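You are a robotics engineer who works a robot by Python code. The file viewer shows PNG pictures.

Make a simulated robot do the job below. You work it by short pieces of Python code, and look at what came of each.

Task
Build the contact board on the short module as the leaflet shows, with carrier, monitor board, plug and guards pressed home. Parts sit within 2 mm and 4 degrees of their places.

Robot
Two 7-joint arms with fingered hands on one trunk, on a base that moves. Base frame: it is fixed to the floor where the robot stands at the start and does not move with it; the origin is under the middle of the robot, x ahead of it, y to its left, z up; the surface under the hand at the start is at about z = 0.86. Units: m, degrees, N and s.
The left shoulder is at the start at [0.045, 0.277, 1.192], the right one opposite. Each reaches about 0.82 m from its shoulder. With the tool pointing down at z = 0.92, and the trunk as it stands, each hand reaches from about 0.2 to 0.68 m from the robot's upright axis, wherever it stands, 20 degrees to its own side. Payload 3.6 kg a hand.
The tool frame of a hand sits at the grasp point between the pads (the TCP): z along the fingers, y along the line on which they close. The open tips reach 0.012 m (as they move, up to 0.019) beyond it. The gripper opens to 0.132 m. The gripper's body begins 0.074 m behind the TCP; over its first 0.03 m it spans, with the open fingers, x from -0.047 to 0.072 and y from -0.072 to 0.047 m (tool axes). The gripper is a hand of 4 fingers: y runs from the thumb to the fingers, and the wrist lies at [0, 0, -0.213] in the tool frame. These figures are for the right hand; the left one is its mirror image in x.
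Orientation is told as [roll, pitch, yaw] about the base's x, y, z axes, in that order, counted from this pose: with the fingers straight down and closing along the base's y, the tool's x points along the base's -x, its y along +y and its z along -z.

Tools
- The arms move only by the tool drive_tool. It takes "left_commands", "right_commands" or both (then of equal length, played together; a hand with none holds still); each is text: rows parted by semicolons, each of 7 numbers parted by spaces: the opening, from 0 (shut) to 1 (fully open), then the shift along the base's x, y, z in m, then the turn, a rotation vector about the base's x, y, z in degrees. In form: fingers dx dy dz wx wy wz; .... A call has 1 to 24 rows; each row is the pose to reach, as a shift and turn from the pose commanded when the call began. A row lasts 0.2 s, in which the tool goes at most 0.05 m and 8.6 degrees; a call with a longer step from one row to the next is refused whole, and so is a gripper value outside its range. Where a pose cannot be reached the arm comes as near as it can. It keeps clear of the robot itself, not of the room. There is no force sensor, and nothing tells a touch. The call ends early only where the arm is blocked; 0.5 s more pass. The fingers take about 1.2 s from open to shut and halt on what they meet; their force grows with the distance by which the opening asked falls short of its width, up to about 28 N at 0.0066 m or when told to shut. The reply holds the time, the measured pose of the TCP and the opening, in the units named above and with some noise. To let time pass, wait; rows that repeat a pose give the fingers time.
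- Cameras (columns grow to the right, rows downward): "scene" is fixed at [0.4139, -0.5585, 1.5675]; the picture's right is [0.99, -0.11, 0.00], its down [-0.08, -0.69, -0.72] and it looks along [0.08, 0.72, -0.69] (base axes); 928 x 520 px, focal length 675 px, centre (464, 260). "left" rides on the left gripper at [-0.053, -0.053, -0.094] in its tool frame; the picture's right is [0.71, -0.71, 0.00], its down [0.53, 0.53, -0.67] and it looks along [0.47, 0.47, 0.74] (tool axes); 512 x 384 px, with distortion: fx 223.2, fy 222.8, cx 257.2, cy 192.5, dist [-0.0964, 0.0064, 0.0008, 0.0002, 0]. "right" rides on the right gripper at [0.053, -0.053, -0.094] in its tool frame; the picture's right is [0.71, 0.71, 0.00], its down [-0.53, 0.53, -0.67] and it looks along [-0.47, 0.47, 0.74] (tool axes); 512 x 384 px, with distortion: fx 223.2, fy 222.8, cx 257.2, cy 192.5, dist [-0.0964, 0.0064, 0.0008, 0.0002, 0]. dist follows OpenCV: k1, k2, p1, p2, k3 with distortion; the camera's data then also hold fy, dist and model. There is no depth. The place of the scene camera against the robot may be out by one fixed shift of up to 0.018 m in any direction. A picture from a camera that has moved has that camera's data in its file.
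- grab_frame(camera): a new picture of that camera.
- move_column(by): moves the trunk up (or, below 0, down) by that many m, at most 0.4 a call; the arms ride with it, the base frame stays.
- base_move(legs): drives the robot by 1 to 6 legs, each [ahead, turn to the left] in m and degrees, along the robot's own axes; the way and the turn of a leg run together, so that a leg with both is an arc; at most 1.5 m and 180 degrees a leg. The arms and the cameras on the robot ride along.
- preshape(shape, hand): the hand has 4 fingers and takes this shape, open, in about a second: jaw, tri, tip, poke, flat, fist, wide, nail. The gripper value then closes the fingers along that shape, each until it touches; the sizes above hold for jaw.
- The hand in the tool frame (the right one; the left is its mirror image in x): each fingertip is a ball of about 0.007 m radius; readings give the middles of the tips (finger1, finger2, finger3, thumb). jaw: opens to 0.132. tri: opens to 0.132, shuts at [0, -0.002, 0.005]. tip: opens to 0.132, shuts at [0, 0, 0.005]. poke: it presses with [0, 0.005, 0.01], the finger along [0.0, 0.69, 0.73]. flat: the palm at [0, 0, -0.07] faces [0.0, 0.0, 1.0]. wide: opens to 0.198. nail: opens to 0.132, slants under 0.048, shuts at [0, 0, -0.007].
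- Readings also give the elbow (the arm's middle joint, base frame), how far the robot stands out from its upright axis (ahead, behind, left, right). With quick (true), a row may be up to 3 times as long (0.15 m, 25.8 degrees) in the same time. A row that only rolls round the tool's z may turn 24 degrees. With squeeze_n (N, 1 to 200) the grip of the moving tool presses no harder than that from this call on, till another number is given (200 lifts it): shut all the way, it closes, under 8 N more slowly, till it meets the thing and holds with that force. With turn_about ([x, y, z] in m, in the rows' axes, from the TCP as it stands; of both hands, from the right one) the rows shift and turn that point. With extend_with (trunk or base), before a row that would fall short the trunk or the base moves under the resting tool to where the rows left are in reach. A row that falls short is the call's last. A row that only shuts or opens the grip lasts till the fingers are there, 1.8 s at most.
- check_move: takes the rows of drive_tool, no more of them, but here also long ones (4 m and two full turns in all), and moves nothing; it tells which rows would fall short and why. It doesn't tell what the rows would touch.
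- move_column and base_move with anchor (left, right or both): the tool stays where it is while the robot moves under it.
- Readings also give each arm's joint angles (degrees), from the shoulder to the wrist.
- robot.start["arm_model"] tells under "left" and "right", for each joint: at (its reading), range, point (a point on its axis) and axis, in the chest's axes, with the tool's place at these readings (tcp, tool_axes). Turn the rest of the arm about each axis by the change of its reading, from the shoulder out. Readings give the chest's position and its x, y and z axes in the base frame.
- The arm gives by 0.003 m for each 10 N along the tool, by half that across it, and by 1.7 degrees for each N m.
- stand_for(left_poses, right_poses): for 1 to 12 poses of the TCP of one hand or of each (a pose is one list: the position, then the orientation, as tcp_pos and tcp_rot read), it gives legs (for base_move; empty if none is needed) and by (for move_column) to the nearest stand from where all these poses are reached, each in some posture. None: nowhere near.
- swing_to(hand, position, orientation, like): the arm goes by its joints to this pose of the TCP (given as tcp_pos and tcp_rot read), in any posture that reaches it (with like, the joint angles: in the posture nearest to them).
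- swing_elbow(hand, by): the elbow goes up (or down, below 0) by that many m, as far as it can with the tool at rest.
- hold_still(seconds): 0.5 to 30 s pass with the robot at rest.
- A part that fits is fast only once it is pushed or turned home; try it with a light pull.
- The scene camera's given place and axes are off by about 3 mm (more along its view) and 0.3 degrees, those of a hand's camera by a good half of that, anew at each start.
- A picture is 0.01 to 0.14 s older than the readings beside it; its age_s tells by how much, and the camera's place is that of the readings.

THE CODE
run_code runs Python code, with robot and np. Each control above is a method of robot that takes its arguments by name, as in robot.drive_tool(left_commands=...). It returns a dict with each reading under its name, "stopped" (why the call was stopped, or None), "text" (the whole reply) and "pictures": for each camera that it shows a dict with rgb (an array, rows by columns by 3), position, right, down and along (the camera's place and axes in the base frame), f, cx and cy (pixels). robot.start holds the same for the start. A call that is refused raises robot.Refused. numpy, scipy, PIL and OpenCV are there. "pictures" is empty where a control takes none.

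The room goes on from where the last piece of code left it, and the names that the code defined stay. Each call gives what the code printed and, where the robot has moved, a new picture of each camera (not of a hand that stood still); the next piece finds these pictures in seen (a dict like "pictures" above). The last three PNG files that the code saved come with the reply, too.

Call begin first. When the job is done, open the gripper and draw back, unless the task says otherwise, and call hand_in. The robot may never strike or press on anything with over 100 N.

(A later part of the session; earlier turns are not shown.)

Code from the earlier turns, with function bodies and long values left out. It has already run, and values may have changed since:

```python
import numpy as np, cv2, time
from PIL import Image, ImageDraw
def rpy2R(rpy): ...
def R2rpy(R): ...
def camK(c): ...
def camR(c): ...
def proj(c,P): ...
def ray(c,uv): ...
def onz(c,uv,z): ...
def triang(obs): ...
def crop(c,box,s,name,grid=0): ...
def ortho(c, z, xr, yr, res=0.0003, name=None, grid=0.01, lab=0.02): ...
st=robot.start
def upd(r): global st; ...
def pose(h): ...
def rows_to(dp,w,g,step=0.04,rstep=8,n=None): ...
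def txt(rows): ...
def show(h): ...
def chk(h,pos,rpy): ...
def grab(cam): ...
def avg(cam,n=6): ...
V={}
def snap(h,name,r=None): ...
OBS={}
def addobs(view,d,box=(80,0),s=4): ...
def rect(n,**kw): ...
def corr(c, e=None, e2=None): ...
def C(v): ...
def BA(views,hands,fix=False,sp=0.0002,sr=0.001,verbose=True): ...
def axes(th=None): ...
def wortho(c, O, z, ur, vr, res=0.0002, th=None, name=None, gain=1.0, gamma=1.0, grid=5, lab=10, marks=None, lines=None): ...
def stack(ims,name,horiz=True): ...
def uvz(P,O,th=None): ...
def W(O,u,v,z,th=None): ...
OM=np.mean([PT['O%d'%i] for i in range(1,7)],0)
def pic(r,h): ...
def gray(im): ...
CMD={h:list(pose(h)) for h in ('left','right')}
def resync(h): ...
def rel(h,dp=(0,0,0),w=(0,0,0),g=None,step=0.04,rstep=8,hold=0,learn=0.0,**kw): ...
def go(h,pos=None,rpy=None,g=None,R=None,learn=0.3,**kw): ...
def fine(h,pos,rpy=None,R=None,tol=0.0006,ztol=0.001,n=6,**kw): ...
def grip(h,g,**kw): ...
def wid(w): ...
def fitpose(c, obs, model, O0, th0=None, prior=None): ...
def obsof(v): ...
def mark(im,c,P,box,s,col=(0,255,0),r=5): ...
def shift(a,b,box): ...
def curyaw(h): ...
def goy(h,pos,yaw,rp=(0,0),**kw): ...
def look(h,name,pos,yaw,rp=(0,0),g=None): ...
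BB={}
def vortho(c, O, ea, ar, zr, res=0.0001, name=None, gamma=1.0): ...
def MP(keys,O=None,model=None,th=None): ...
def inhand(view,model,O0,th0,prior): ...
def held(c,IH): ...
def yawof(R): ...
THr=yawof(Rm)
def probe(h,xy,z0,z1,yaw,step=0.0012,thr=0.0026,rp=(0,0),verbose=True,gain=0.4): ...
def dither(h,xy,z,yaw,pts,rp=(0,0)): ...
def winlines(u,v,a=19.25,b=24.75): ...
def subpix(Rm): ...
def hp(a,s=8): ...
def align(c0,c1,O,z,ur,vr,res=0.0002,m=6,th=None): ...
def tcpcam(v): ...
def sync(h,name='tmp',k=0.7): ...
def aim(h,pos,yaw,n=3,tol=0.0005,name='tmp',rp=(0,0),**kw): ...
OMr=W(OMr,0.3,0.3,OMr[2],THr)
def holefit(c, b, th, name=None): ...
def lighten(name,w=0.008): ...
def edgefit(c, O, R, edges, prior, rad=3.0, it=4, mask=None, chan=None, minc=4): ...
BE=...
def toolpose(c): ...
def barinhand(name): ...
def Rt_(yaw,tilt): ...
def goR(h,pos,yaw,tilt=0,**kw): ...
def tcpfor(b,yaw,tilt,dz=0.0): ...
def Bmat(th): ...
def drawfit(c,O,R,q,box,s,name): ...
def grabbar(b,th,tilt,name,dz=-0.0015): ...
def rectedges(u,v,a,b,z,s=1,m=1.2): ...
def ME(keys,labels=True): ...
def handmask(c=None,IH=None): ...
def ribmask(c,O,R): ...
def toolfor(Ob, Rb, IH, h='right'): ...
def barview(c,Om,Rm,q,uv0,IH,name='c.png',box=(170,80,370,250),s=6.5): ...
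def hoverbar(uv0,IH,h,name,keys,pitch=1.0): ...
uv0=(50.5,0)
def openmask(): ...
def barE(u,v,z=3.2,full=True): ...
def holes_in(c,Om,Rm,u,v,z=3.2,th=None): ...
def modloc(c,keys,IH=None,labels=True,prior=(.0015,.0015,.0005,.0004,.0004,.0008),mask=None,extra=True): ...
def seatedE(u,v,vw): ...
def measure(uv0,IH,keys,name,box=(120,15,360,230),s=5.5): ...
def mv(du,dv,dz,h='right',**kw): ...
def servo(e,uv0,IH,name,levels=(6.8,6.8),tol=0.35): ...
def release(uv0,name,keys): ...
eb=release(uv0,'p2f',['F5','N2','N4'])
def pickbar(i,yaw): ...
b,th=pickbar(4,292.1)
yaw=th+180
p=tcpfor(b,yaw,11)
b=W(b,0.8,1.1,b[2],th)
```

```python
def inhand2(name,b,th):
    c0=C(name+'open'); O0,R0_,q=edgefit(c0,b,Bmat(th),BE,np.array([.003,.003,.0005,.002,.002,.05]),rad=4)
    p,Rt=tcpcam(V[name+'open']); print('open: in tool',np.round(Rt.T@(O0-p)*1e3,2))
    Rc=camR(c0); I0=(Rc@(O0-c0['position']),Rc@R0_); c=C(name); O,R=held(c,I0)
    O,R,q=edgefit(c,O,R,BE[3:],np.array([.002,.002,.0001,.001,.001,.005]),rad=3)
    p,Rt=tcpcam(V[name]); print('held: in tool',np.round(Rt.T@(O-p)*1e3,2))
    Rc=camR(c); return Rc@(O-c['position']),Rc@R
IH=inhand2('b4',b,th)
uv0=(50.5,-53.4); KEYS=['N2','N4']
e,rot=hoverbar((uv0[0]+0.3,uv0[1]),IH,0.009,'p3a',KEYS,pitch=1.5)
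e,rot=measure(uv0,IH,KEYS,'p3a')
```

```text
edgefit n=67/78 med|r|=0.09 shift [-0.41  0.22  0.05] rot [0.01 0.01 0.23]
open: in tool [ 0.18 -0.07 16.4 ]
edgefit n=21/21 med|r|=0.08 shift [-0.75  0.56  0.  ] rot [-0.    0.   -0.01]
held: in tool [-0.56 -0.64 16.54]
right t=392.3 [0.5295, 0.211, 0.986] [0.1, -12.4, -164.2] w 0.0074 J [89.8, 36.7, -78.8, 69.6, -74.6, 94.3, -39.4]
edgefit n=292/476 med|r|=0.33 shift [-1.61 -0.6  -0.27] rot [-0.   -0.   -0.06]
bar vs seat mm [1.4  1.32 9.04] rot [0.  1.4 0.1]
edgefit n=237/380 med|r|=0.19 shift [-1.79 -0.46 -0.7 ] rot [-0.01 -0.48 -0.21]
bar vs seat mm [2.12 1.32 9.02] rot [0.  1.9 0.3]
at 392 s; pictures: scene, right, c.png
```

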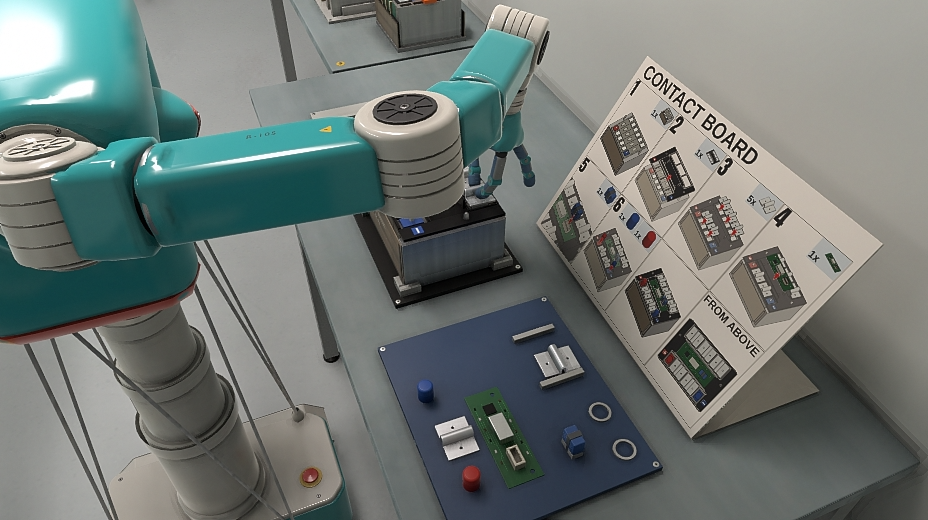

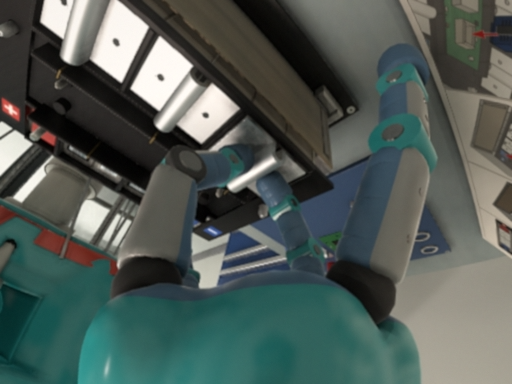

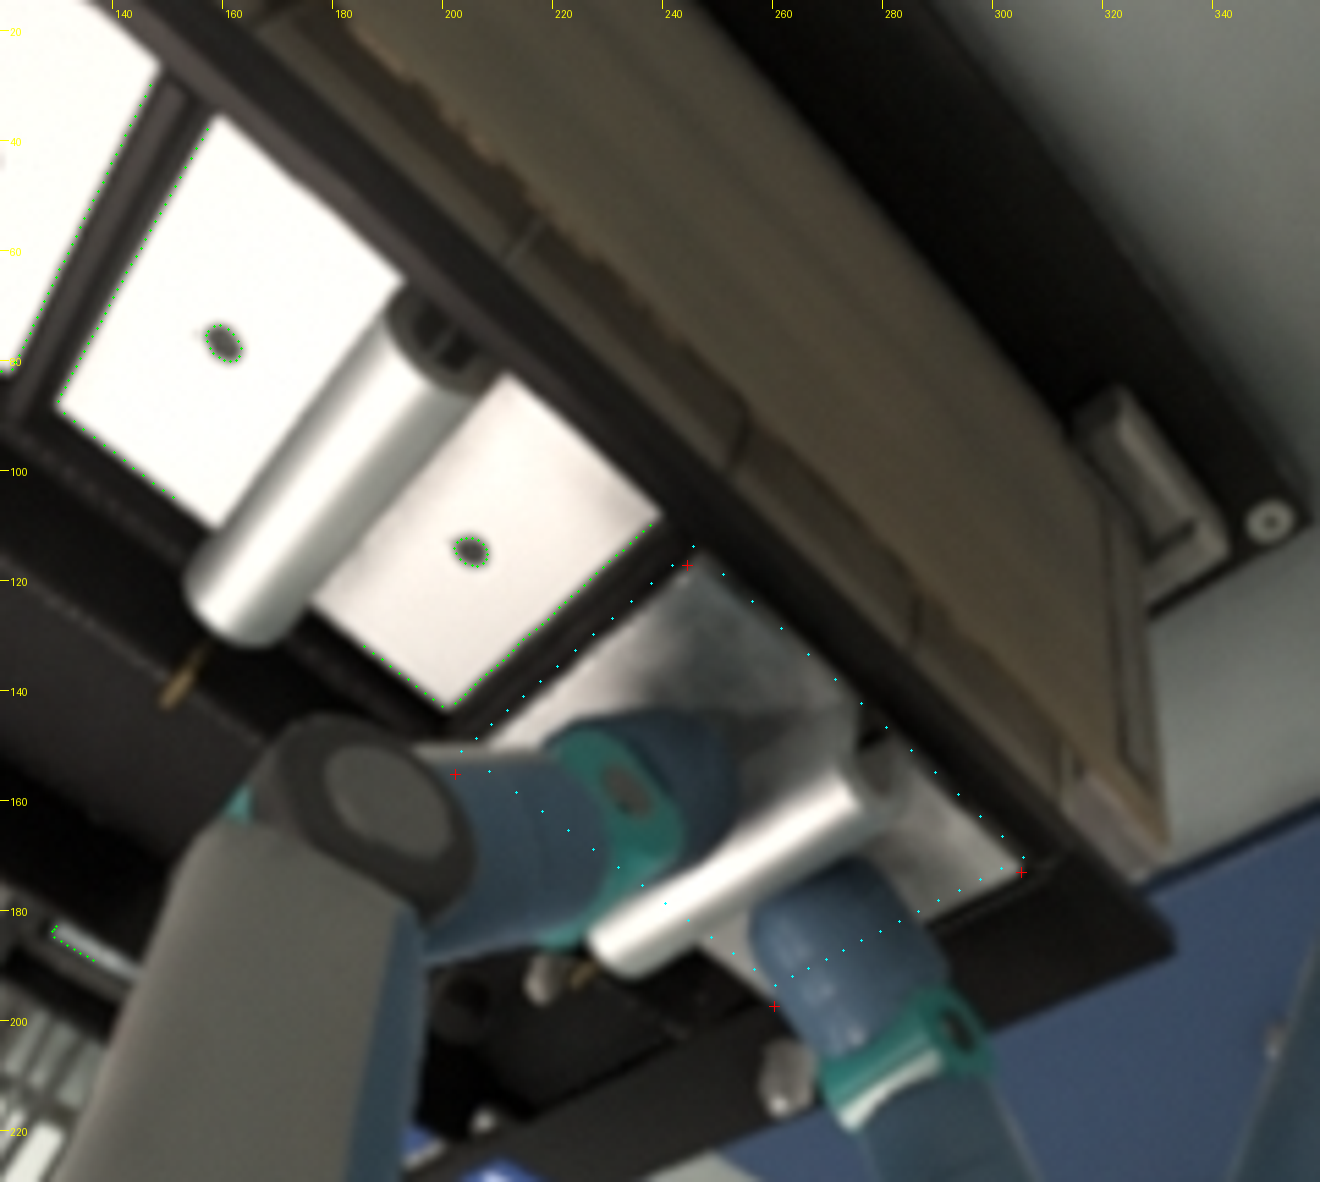

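```python
EXTRA=seatedE(50.9,0.15,0)
def modloc(c,keys,IH=None,labels=True,prior=(.0015,.0015,.0005,.0002,.0002,.0004),mask=None,extra=True):
    R=Bmat(THr); m=(handmask(c,IH) if mask is None else mask)|ribmask(c,OMr,R)
    return edgefit(c,OMr,R,ME(keys,labels)+(EXTRA if extra else []),np.array(prior),rad=3.5,mask=m,minc=8)
uv1=(uv0[0]+0.4,uv0[1])
e,rot=measure(uv1,IH,KEYS,'p3a')
e=servo(e,uv1,IH,'p3b',(6.8,6.8,6.8))
mv(-e[0]*0.5,-e[1]*0.5,-4.0,step=0.0015,hold=2); e,rot=measure(uv1,IH,KEYS,'p3c'); i0=Image.open('c.png').crop((380,450,1150,1100)); show('right')
i0.save('c.png')
```

```text
edgefit n=148/258 med|r|=0.17 shift [-2.28 -0.37 -0.97] rot [-0.   -0.   -0.42]
bar vs seat mm [2.3  1.43 9.73] rot [0.  1.4 0.5]
edgefit n=145/258 med|r|=0.12 shift [-2.44 -0.06 -1.38] rot [-0.   -0.   -0.89]
bar vs seat mm [ 1.3  -0.15  7.13] rot [0.1 1.4 0.9]
edgefit n=143/258 med|r|=0.13 shift [-1.26  1.37 -0.59] rot [-0.   -0.   -0.96]
bar vs seat mm [ 0.06 -0.43  6.09] rot [0.1 1.4 0.9]
edgefit n=132/258 med|r|=0.09 shift [-2.11  1.12 -1.83] rot [-0.   -0.   -0.93]
bar vs seat mm [-0.78  0.35  7.1 ] rot [0.1 1.5 0.9]
edgefit n=127/258 med|r|=0.07 shift [-1.53  0.65 -1.21] rot [-0.   -0.   -0.83]
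bar vs seat mm [-0.32  0.46  4.16] rot [-0.   1.4  0.9]
right t=395.7 [0.5256, 0.2098, 0.9806] [0.1, -12.3, -164.2] w 0.0082 J [89.2, 37.2, -78.9, 71.0, -74.9, 93.6, -38.7]
at 396 s; pictures: scene, right, c.png
```

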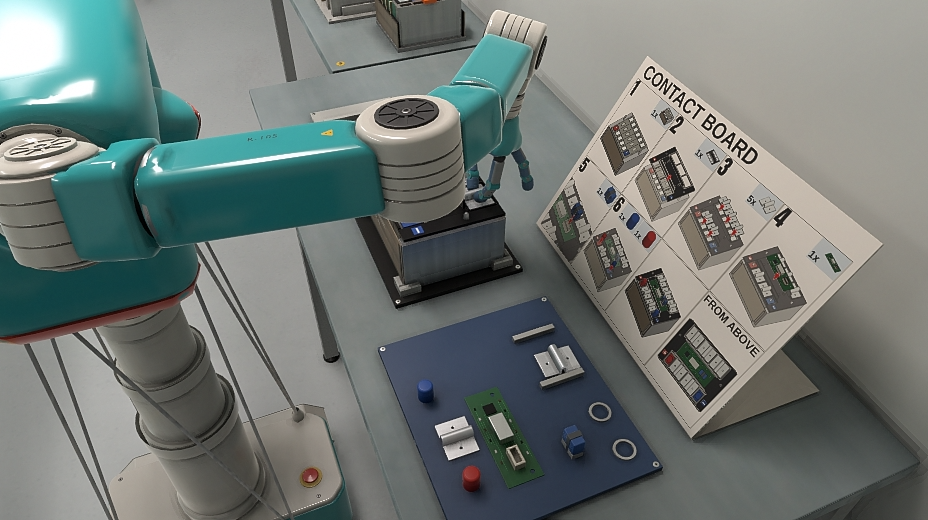

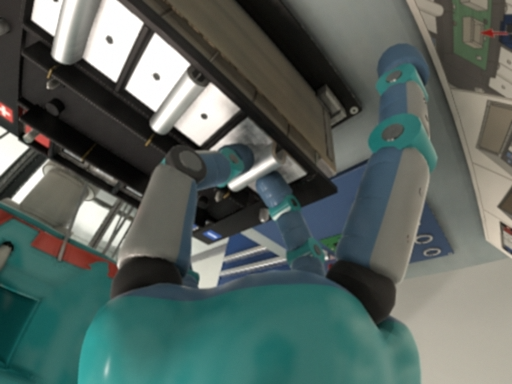

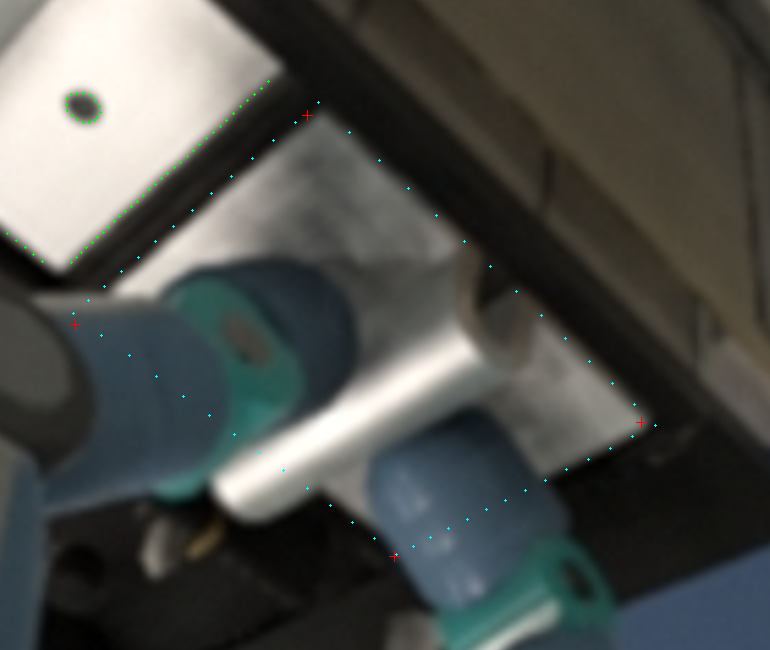

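```python
def step(du,dv,dz,name):
    mv(du,dv,dz,step=0.0012,hold=2); e,rot=measure(uv1,IH,KEYS,name); return e,Image.open('c.png').crop((380,450,1150,1100))
e,i0=step(0,-0.3,-2,'p3d'); e,i1=step(0,0,-2,'p3e'); show('right'); print(st['right_fingertips'])
stack([i0,i1],'c.png')
```

```text
edgefit n=116/258 med|r|=0.07 shift [-1.83 -0.71 -1.66] rot [-0.   -0.   -0.84]
bar vs seat mm [-0.52  0.78  1.4 ] rot [0.1 1.2 0.9]
edgefit n=113/258 med|r|=0.09 shift [-1.79 -0.75 -1.71] rot [-0.    0.   -0.83]
bar vs seat mm [-0.53  0.68  1.06] rot [0.1 1.3 0.9]
right t=397.9 [0.5259, 0.2099, 0.9769] [-0.1, -12.2, -164.3] w 0.0091 J [88.9, 37.1, -78.9, 71.1, -75.1, 93.3, -38.7]
[[0.0765, -0.0004, 0.0038], [0.0005, 0.0089, 0.0045], [-0.08, -0.0006, 0.0027], [0.0006, -0.01, 0.0042]]
at 398 s; pictures: scene, c.png
```

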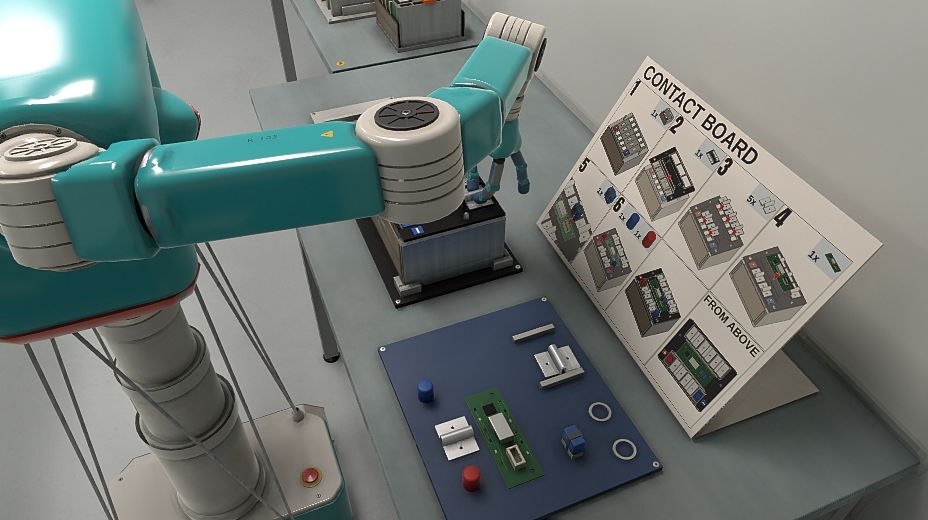

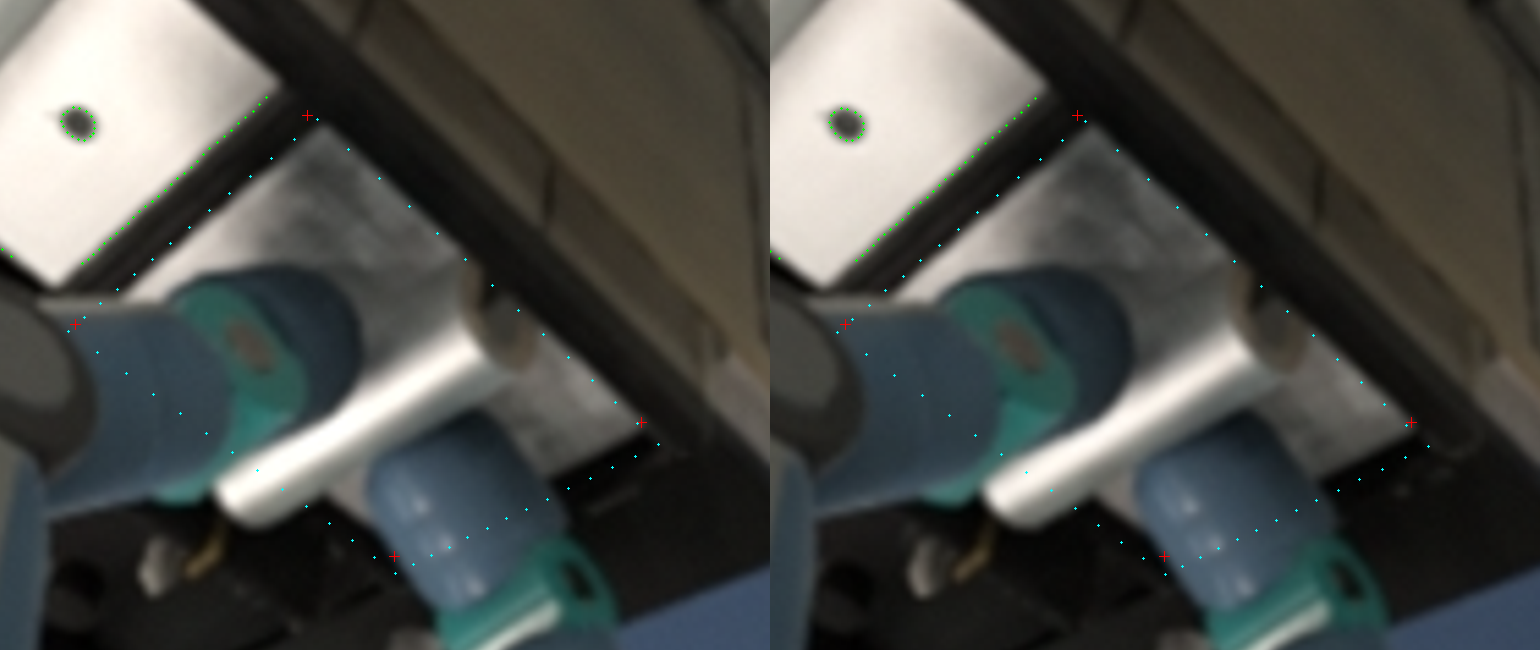

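```python
def release(uv0,name,keys,off=(-35,-30)):
    grip('right',wid(0.019),hold=3)
    mv(0,0,25,step=0.007)
    goR('right',W(OMr,uv0[0]+off[0],uv0[1]+off[1],1.04,THr),195.9,0,g=1.0,hold=4); sync('right',name)
    c=C(name); Om,Rm,q=modloc(c,keys,mask=openmask(),labels=False,prior=(.002,.002,.001,.0004,.0004,.0008))
    b=holes_in(c,Om,Rm,*uv0); e=Rm.T@(b-Om)*1e3
    wortho(c,Om,Om[2]+0.0032,(uv0[0]-32,uv0[0]+32),(uv0[1]-60,uv0[1]+60),0.00012,th=yawof(Rm),name='a.png',gamma=0.7,marks=[(uv0[0]+a*19.1,uv0[1]+b_*24.6) for a in (1,-1) for b_ in (1,-1)])
    return e
mv(0,0,1.0,hold=1)
eb=release(uv0,'p3f',['N2','N4'],off=(-30,-10)); print(eb)
```

```text
width 0.02 [[0.0914, 0.0001, -0.0046], [0.0008, 0.0092, 0.0018], [-0.0921, 0.0002, -0.0064], [-0.0008, -0.0118, 0.0025]]
edgefit n=134/258 med|r|=0.17 shift [-0.53  0.63 -1.69] rot [-0.   -0.   -0.25]
holes [[0.3, 14.5, 71.3], [0.5, -14.4, 28.8]] ctr [0.4 0. ] dist 28.9 dth 0.4
[ 50.874  -53.3935   3.2   ]
at 403 s; pictures: scene, right, a.png
```

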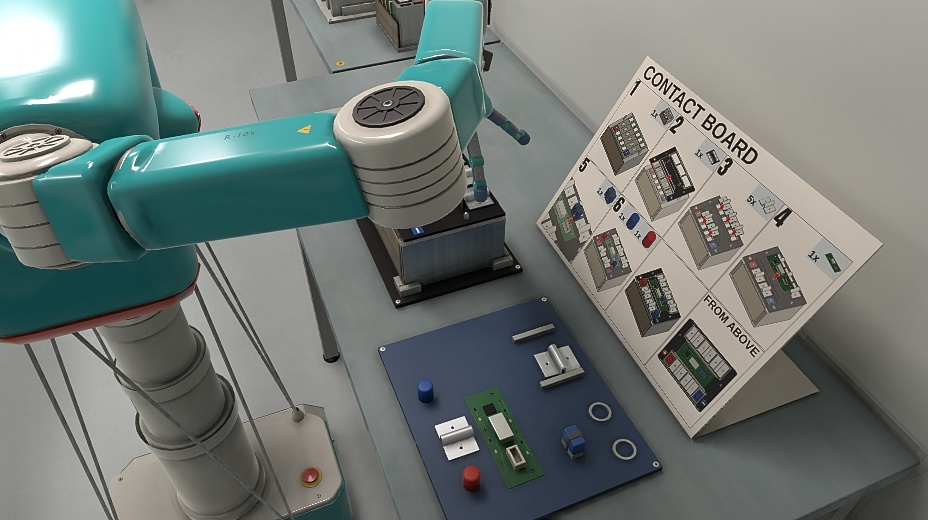

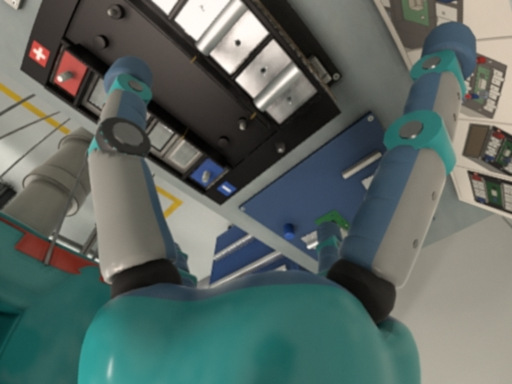

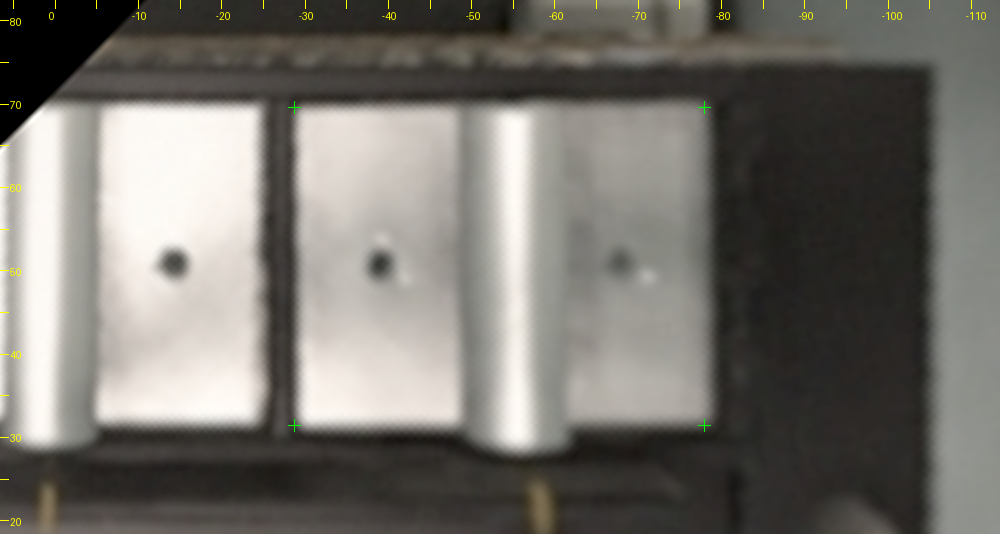

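```python
addobs('m0',rect('PB',nr=(695,92),nl=(767,174),fl=(655,294),fr=(583,217)))
addobs('m1',rect('PB',fr=(1022,455),nr=(1090,535),nl=(1028,588),fl=(957,504)))
addobs('m2',rect('PR',fl=(409,485),fr=(471,535),nr=(402,611),nl=(341,562)))
addobs('m0',rect('PR',nr=(1087,573),fr=(988,639),fl=(1026,687)))
for k in ['PBnr','PBnl','PBfl','PBfr','PRnr','PRfr','PRfl']:
    P,res=triang([(C(v),OBS[(v,k)]) for v in ['m0','m1','m2'] if (v,k) in OBS]); print(k,np.round(uvz(P,OM)-[0,0,OM[2]*1e3],1))
c=C('q2'); Om,Rm,q=modloc(c,['F3','F5','N2','N4'],mask=openmask(),labels=False,extra=False,prior=(.002,.002,.002,.0005,.0005,.001))
wortho(c,Om,Om[2]+0.003,(-80,-15),(-20,105),0.00012,th=yawof(Rm),name='b.png')
b,th=pickbar(3,101.7); print(b,th)
yaw=th+180; p=tcpfor(b,yaw,-11); chk('right',p,R2rpy(Rt_(yaw,-11)))
```

```text
PBnr [-64.7 -76.6   2.4]
PBnl [-64.9 -58.5   5.4]
PBfl [-35.2 -58.3   4.6]
PBfr [-35.7 -76.3   4.1]
PRnr [-64.9  57.3   4.7]
PRfr [-36.5  57.1   3.5]
PRfl [-35.5  75.2   5.5]
edgefit n=244/272 med|r|=0.10 shift [-1.54 -0.53 -0.75] rot [-0.01 -0.52 -0.29]
aim 1 err uvz [ 0.7 -0.  -1.6] yaw 101.6
right t=407.5 [0.6021, -0.0227, 0.9152] [0.3, -0.1, 101.7] w 0.0504 J [75.8, 67.7, -82.3, 82.8, -84.0, 75.9, 34.0]
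holes [[-0.7, 15.7, 114.3], [-0.6, -13.2, 100.9]] ctr [-0.7  1.3] dist 29.0 dth 0.3
[ 0.6039 -0.0221  0.8672] -78.04941708667022
every row is in reach
right fingertips at the last pose, as now bent (base frame): [[0.623, -0.112, 0.912], [0.574, -0.028, 0.879], [0.585, 0.07, 0.872], [0.636, -0.015, 0.879]]
at 408 s; pictures: scene, right, b.png, a.png
```

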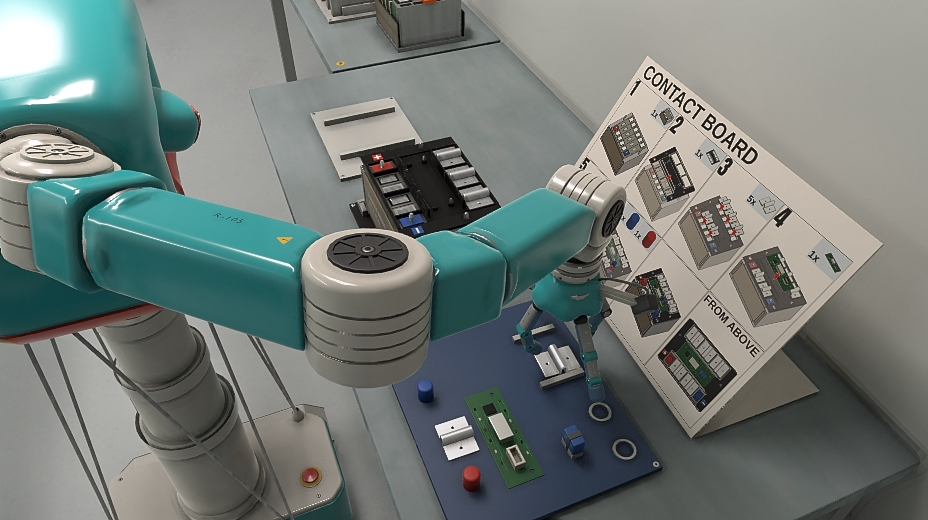

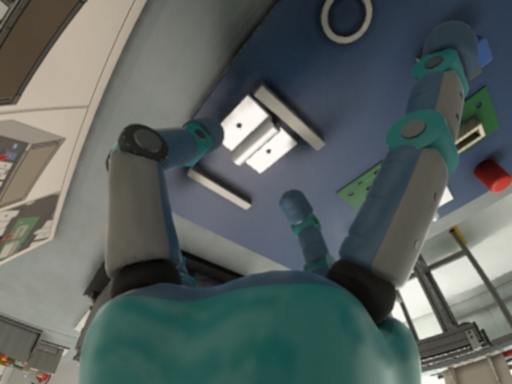

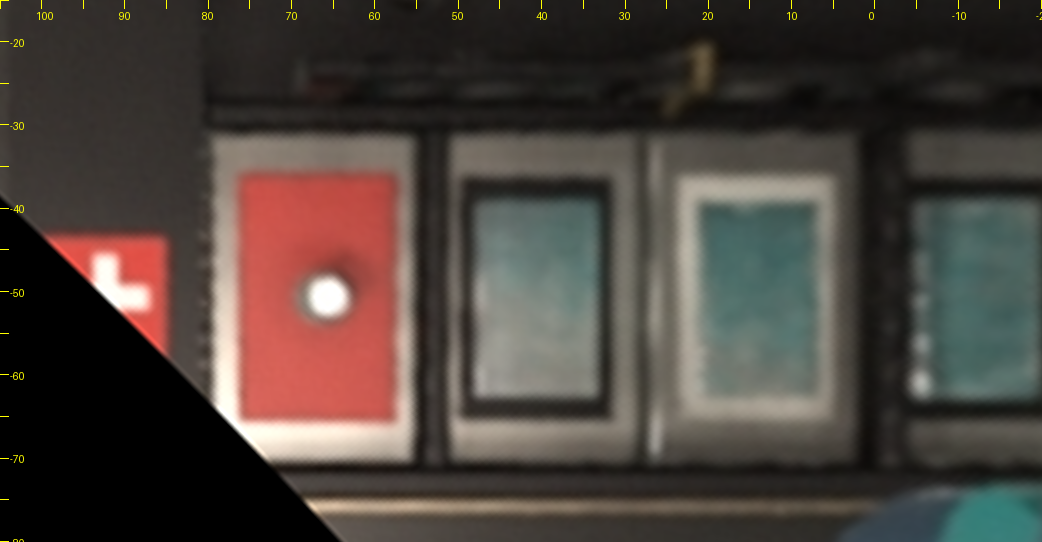

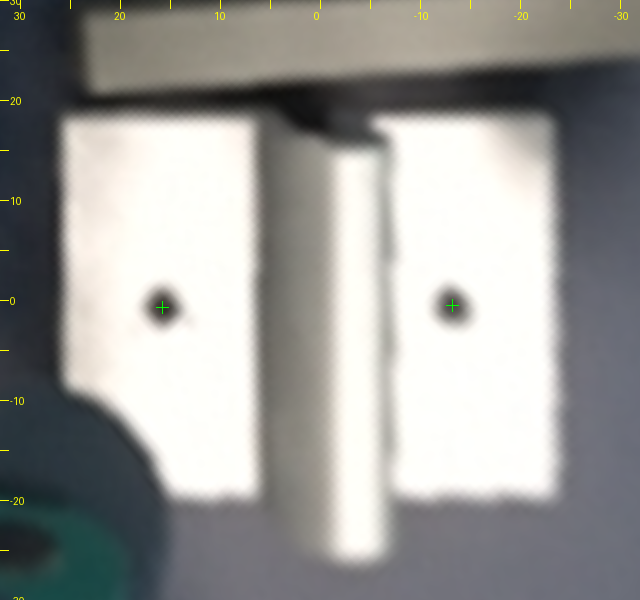

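```python
b=W(b,0.2,0.3,b[2],th)
IH=grabbar(b,th,-11,'b3'); show('right')
IH=inhand2('b3',b,th)
```

```text
at [0.0007 0.0001 0.0018] [[0.0964, 0.0, -0.0104], [-0.0008, 0.0175, 0.0049], [-0.0957, -0.0002, -0.0101], [-0.0009, -0.0171, 0.0037]]
edgefit n=67/78 med|r|=0.17 shift [1.42 0.61 0.32] rot [-0.02 -0.02 -0.29]
0.0103 [[0.0813, -0.0003, 0.0014], [0.0, 0.0111, 0.0051], [-0.0806, -0.0004, 0.0022], [0.0007, -0.01, 0.0038]]
edgefit n=74/78 med|r|=0.11 shift [0.05 0.31 0.32] rot [-0.11 -1.64 -0.09]
in tool [-0.43  0.1  16.68] bar tilt [ 1.9 -0.1]
right t=413.1 [0.6038, -0.0197, 0.9165] [-0.1, 11.2, 101.8] w 0.0103 J [80.0, 63.4, -87.7, 84.2, -91.9, 80.2, 41.8]
edgefit n=67/78 med|r|=0.18 shift [1.12 0.11 0.33] rot [-0.02 -0.02 -0.29]
open: in tool [-0.54  0.42 16.98]
edgefit n=21/21 med|r|=0.08 shift [ 0.15 -0.25  0.  ] rot [ 0.   -0.    0.01]
held: in tool [-0.39  0.67 17.01]
at 413 s; pictures: scene, right, c.png
```

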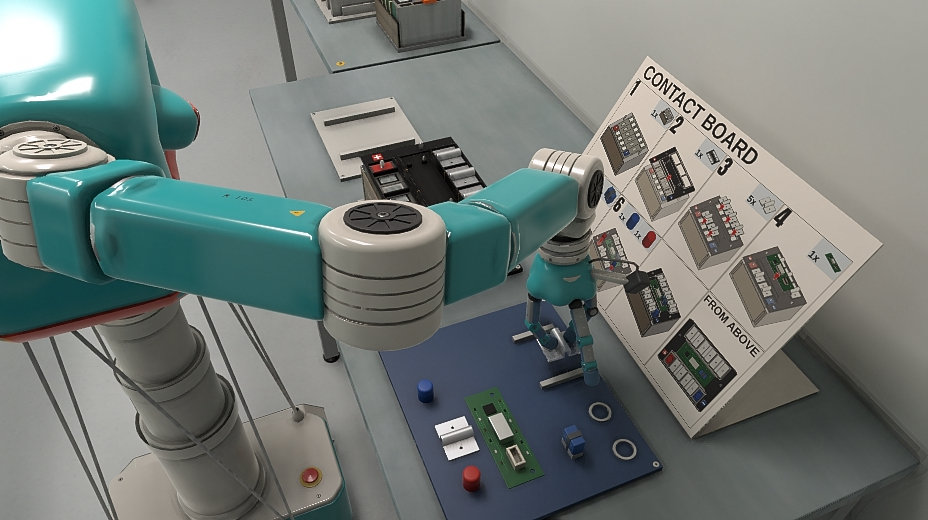

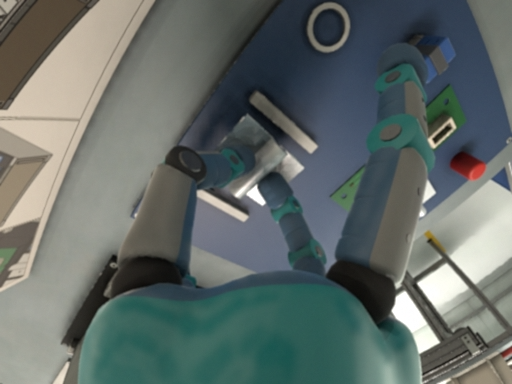

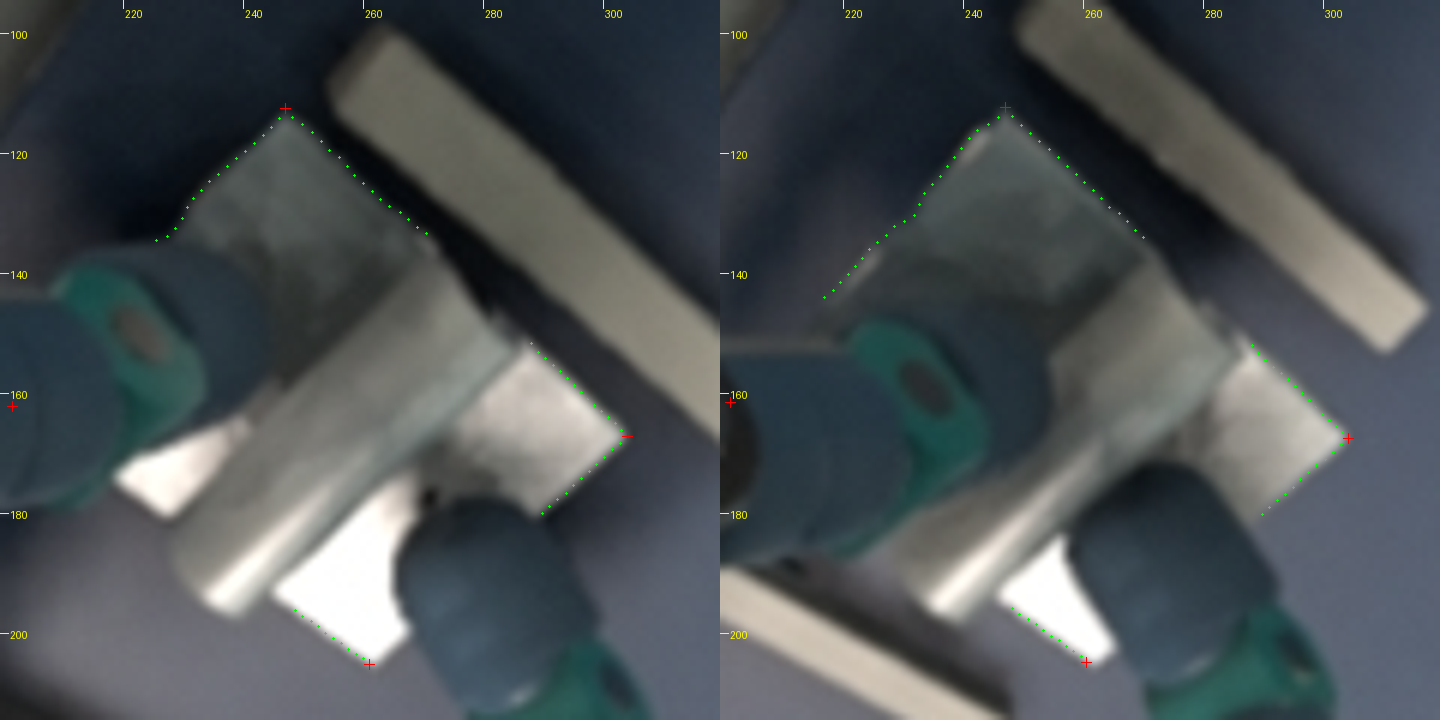

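```python
def chanimg(c):
    a=c['rgb'].astype(np.float32); g=gray(c['rgb'])
    return g+2.0*np.maximum(0,a[...,0]-a[...,1]-15)+3.0*np.maximum(0,a[...,2]-a[...,0]-25)
def modloc(c,keys,IH=None,labels=True,prior=(.0015,.0015,.0005,.0002,.0002,.0004),mask=None,extra=True):
    R=Bmat(THr); m=(handmask(c,IH) if mask is None else mask)|ribmask(c,OMr,R)
    return edgefit(c,OMr,R,ME(keys,labels)+(EXTRA if extra else []),np.array(prior),rad=3.5,mask=m,minc=8,chan=chanimg(c))
EXTRA=rectedges(-50.6,66.75,14.8,9.5,4.0)
uv0=(-50.5,26.7); uv1=(-50.6,26.7); KEYS=['N4']
e,rot=hoverbar(uv1,IH,0.009,'p4a',KEYS,pitch=1.5)
e,rot=measure(uv1,IH,KEYS,'p4a',box=(130,30,370,245))
```

```text
right t=418.7 [0.4021, 0.2592, 0.9867] [-0.3, 12.2, -163.8] w 0.0098 J [94.6, 39.0, -80.9, 114.5, -96.3, 81.8, 5.4]
edgefit n=133/250 med|r|=0.41 shift [-2.04  0.   -1.78] rot [0.   0.   0.02]
bar vs seat mm [ 1.36 -0.66 12.14] rot [ 0.  -1.3 -0.1]
edgefit n=71/154 med|r|=0.21 shift [-1.42  0.62  1.33] rot [ 0.   -0.    0.01]
bar vs seat mm [ 0.73 -1.28  9.03] rot [ 0.  -1.3 -0.1]
at 419 s; pictures: scene, right, c.png
```

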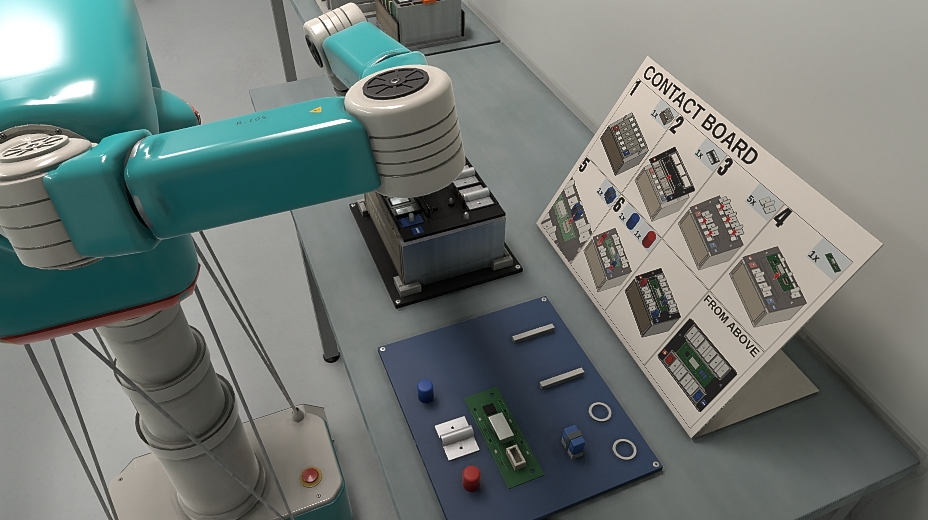

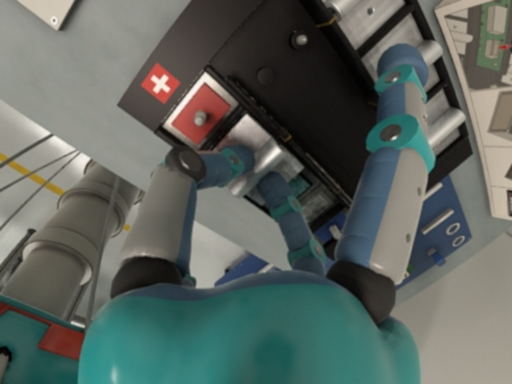

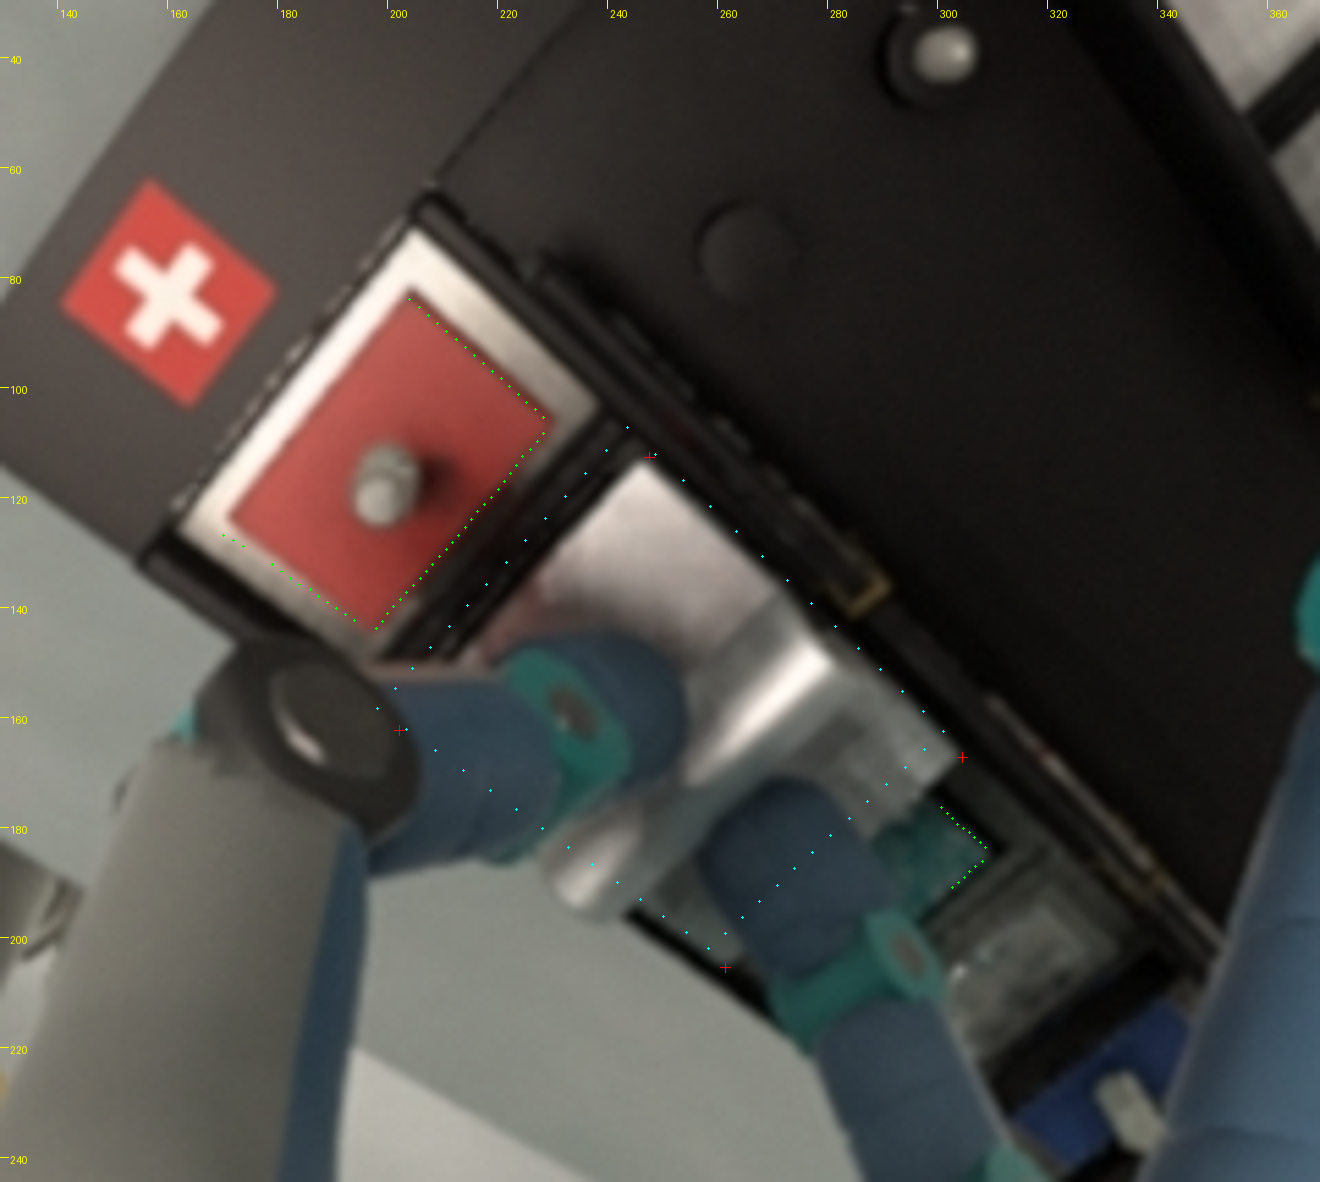

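```python
def chanimg(c):
    a=c['rgb'].astype(np.float32); g=gray(c['rgb'])
    red=2.0*np.maximum(0,a[...,0]-a[...,1]-10); out=g.copy(); out[:,:255]=red[:,:255]; return out
EXTRA=rectedges(-50.6,66.75,14.8,9.5,4.0)+rectedges(-50.6,92.5,7.5,7.5,4.5)
def measure(uv0,IH,keys,name,box=(130,30,370,245),s=5.5):
    sync('right',name,k=0); c=C(name); Om,Rm,q=modloc(c,keys,IH,labels=False)
    return barview(c,Om,Rm,q,uv0,IH,box=box,s=s)
e,rot=measure(uv1,IH,KEYS,'p4a')
e=servo(e,uv1,IH,'p4b',(7,7,7))
```

```text
edgefit n=148/202 med|r|=0.17 shift [-1.35  0.19 -0.06] rot [-0.   -0.    0.01]
bar vs seat mm [ 0.66 -0.85 10.42] rot [ 0.  -1.3 -0.1]
edgefit n=149/202 med|r|=0.18 shift [-0.17  0.59 -1.24] rot [-0.   -0.    0.01]
bar vs seat mm [-0.01 -0.82  7.  ] rot [ 0.2 -1.4 -0.1]
edgefit n=148/202 med|r|=0.16 shift [ 0.35  0.41 -0.22] rot [-0. -0.  0.]
bar vs seat mm [0.58 0.21 6.94] rot [ 0.1 -1.4 -0.1]
edgefit n=149/202 med|r|=0.18 shift [-0.96  0.67 -1.65] rot [-0. -0.  0.]
bar vs seat mm [ 0.03 -0.08  7.48] rot [ 0.1 -1.4 -0.2]
at 421 s; pictures: scene, c.png
```

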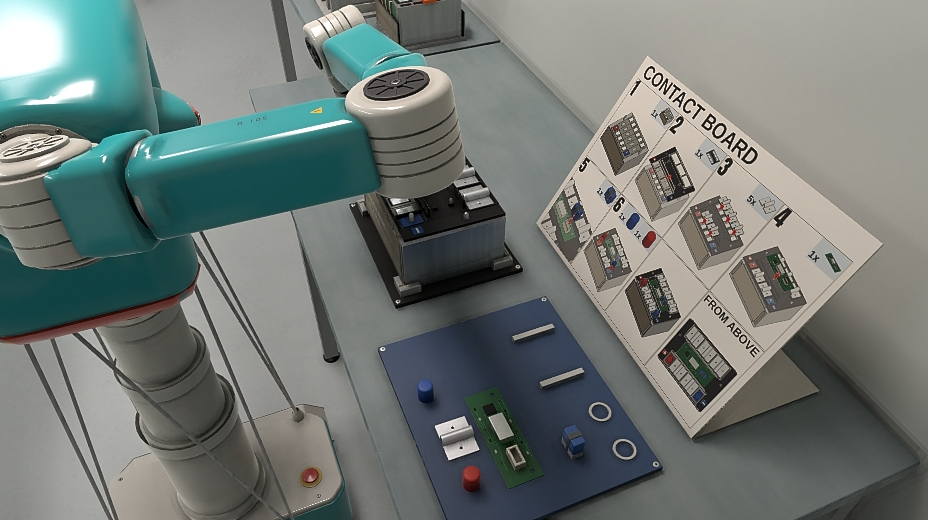

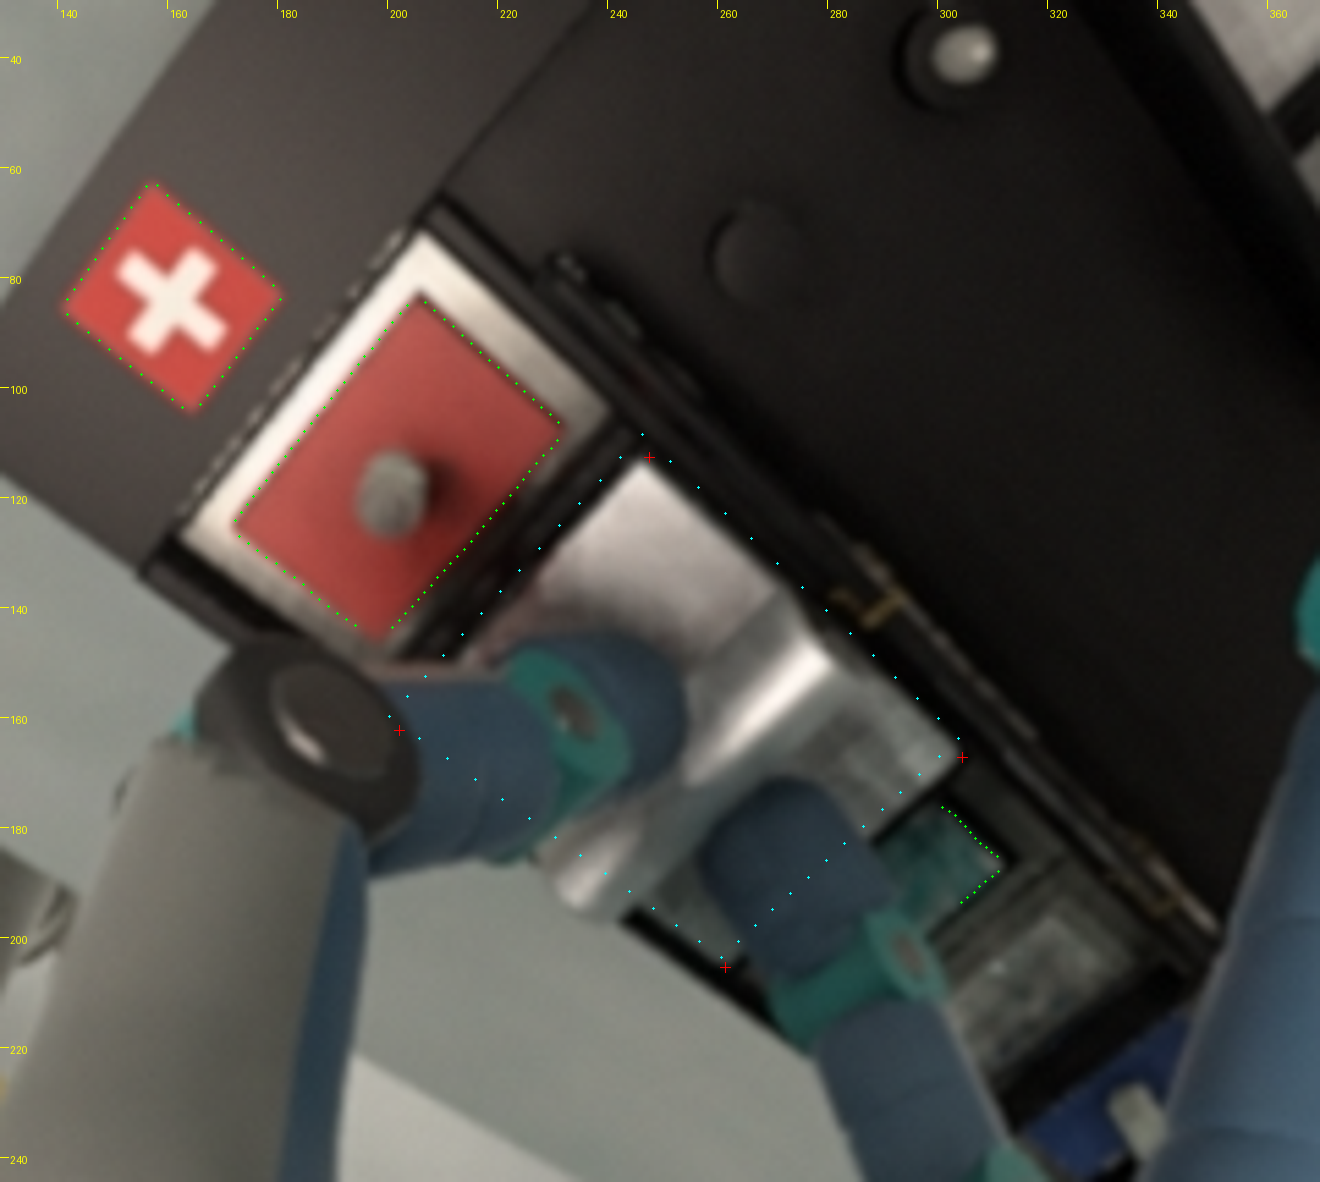

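```python
def step(du,dv,dz,name):
    mv(du,dv,dz,step=0.0012,hold=2); e,rot=measure(uv1,IH,KEYS,name); return e,Image.open('c.png').crop((320,370,1090,1040))
e,i0=step(0,-0.3,-4,'p4d'); e,i1=step(-e[0]*0.5,-e[1]*0.5-0.1,-3.5,'p4e'); show('right'); print(st['right_fingertips'])
stack([i0,i1],'c.png')
```

```text
edgefit n=152/202 med|r|=0.24 shift [-0.06  0.15 -0.67] rot [-0.   -0.   -0.01]
bar vs seat mm [-0.47  0.35  3.1 ] rot [ 0.  -1.4 -0.3]
edgefit n=148/202 med|r|=0.19 shift [-0.03  0.34  0.2 ] rot [-0. -0. -0.]
bar vs seat mm [-0.33 -0.17  0.28] rot [ 0.1 -1.5 -0.1]
right t=423.8 [0.4019, 0.2587, 0.978] [-0.4, 12.3, -163.9] w 0.0115 J [93.7, 38.6, -81.6, 114.7, -97.7, 81.1, 6.0]
[[0.077, -0.0005, 0.0033], [0.0003, 0.0102, 0.0047], [-0.0776, -0.0006, 0.003], [-0.0005, -0.0096, 0.0045]]
at 424 s; pictures: scene, right, c.png
```

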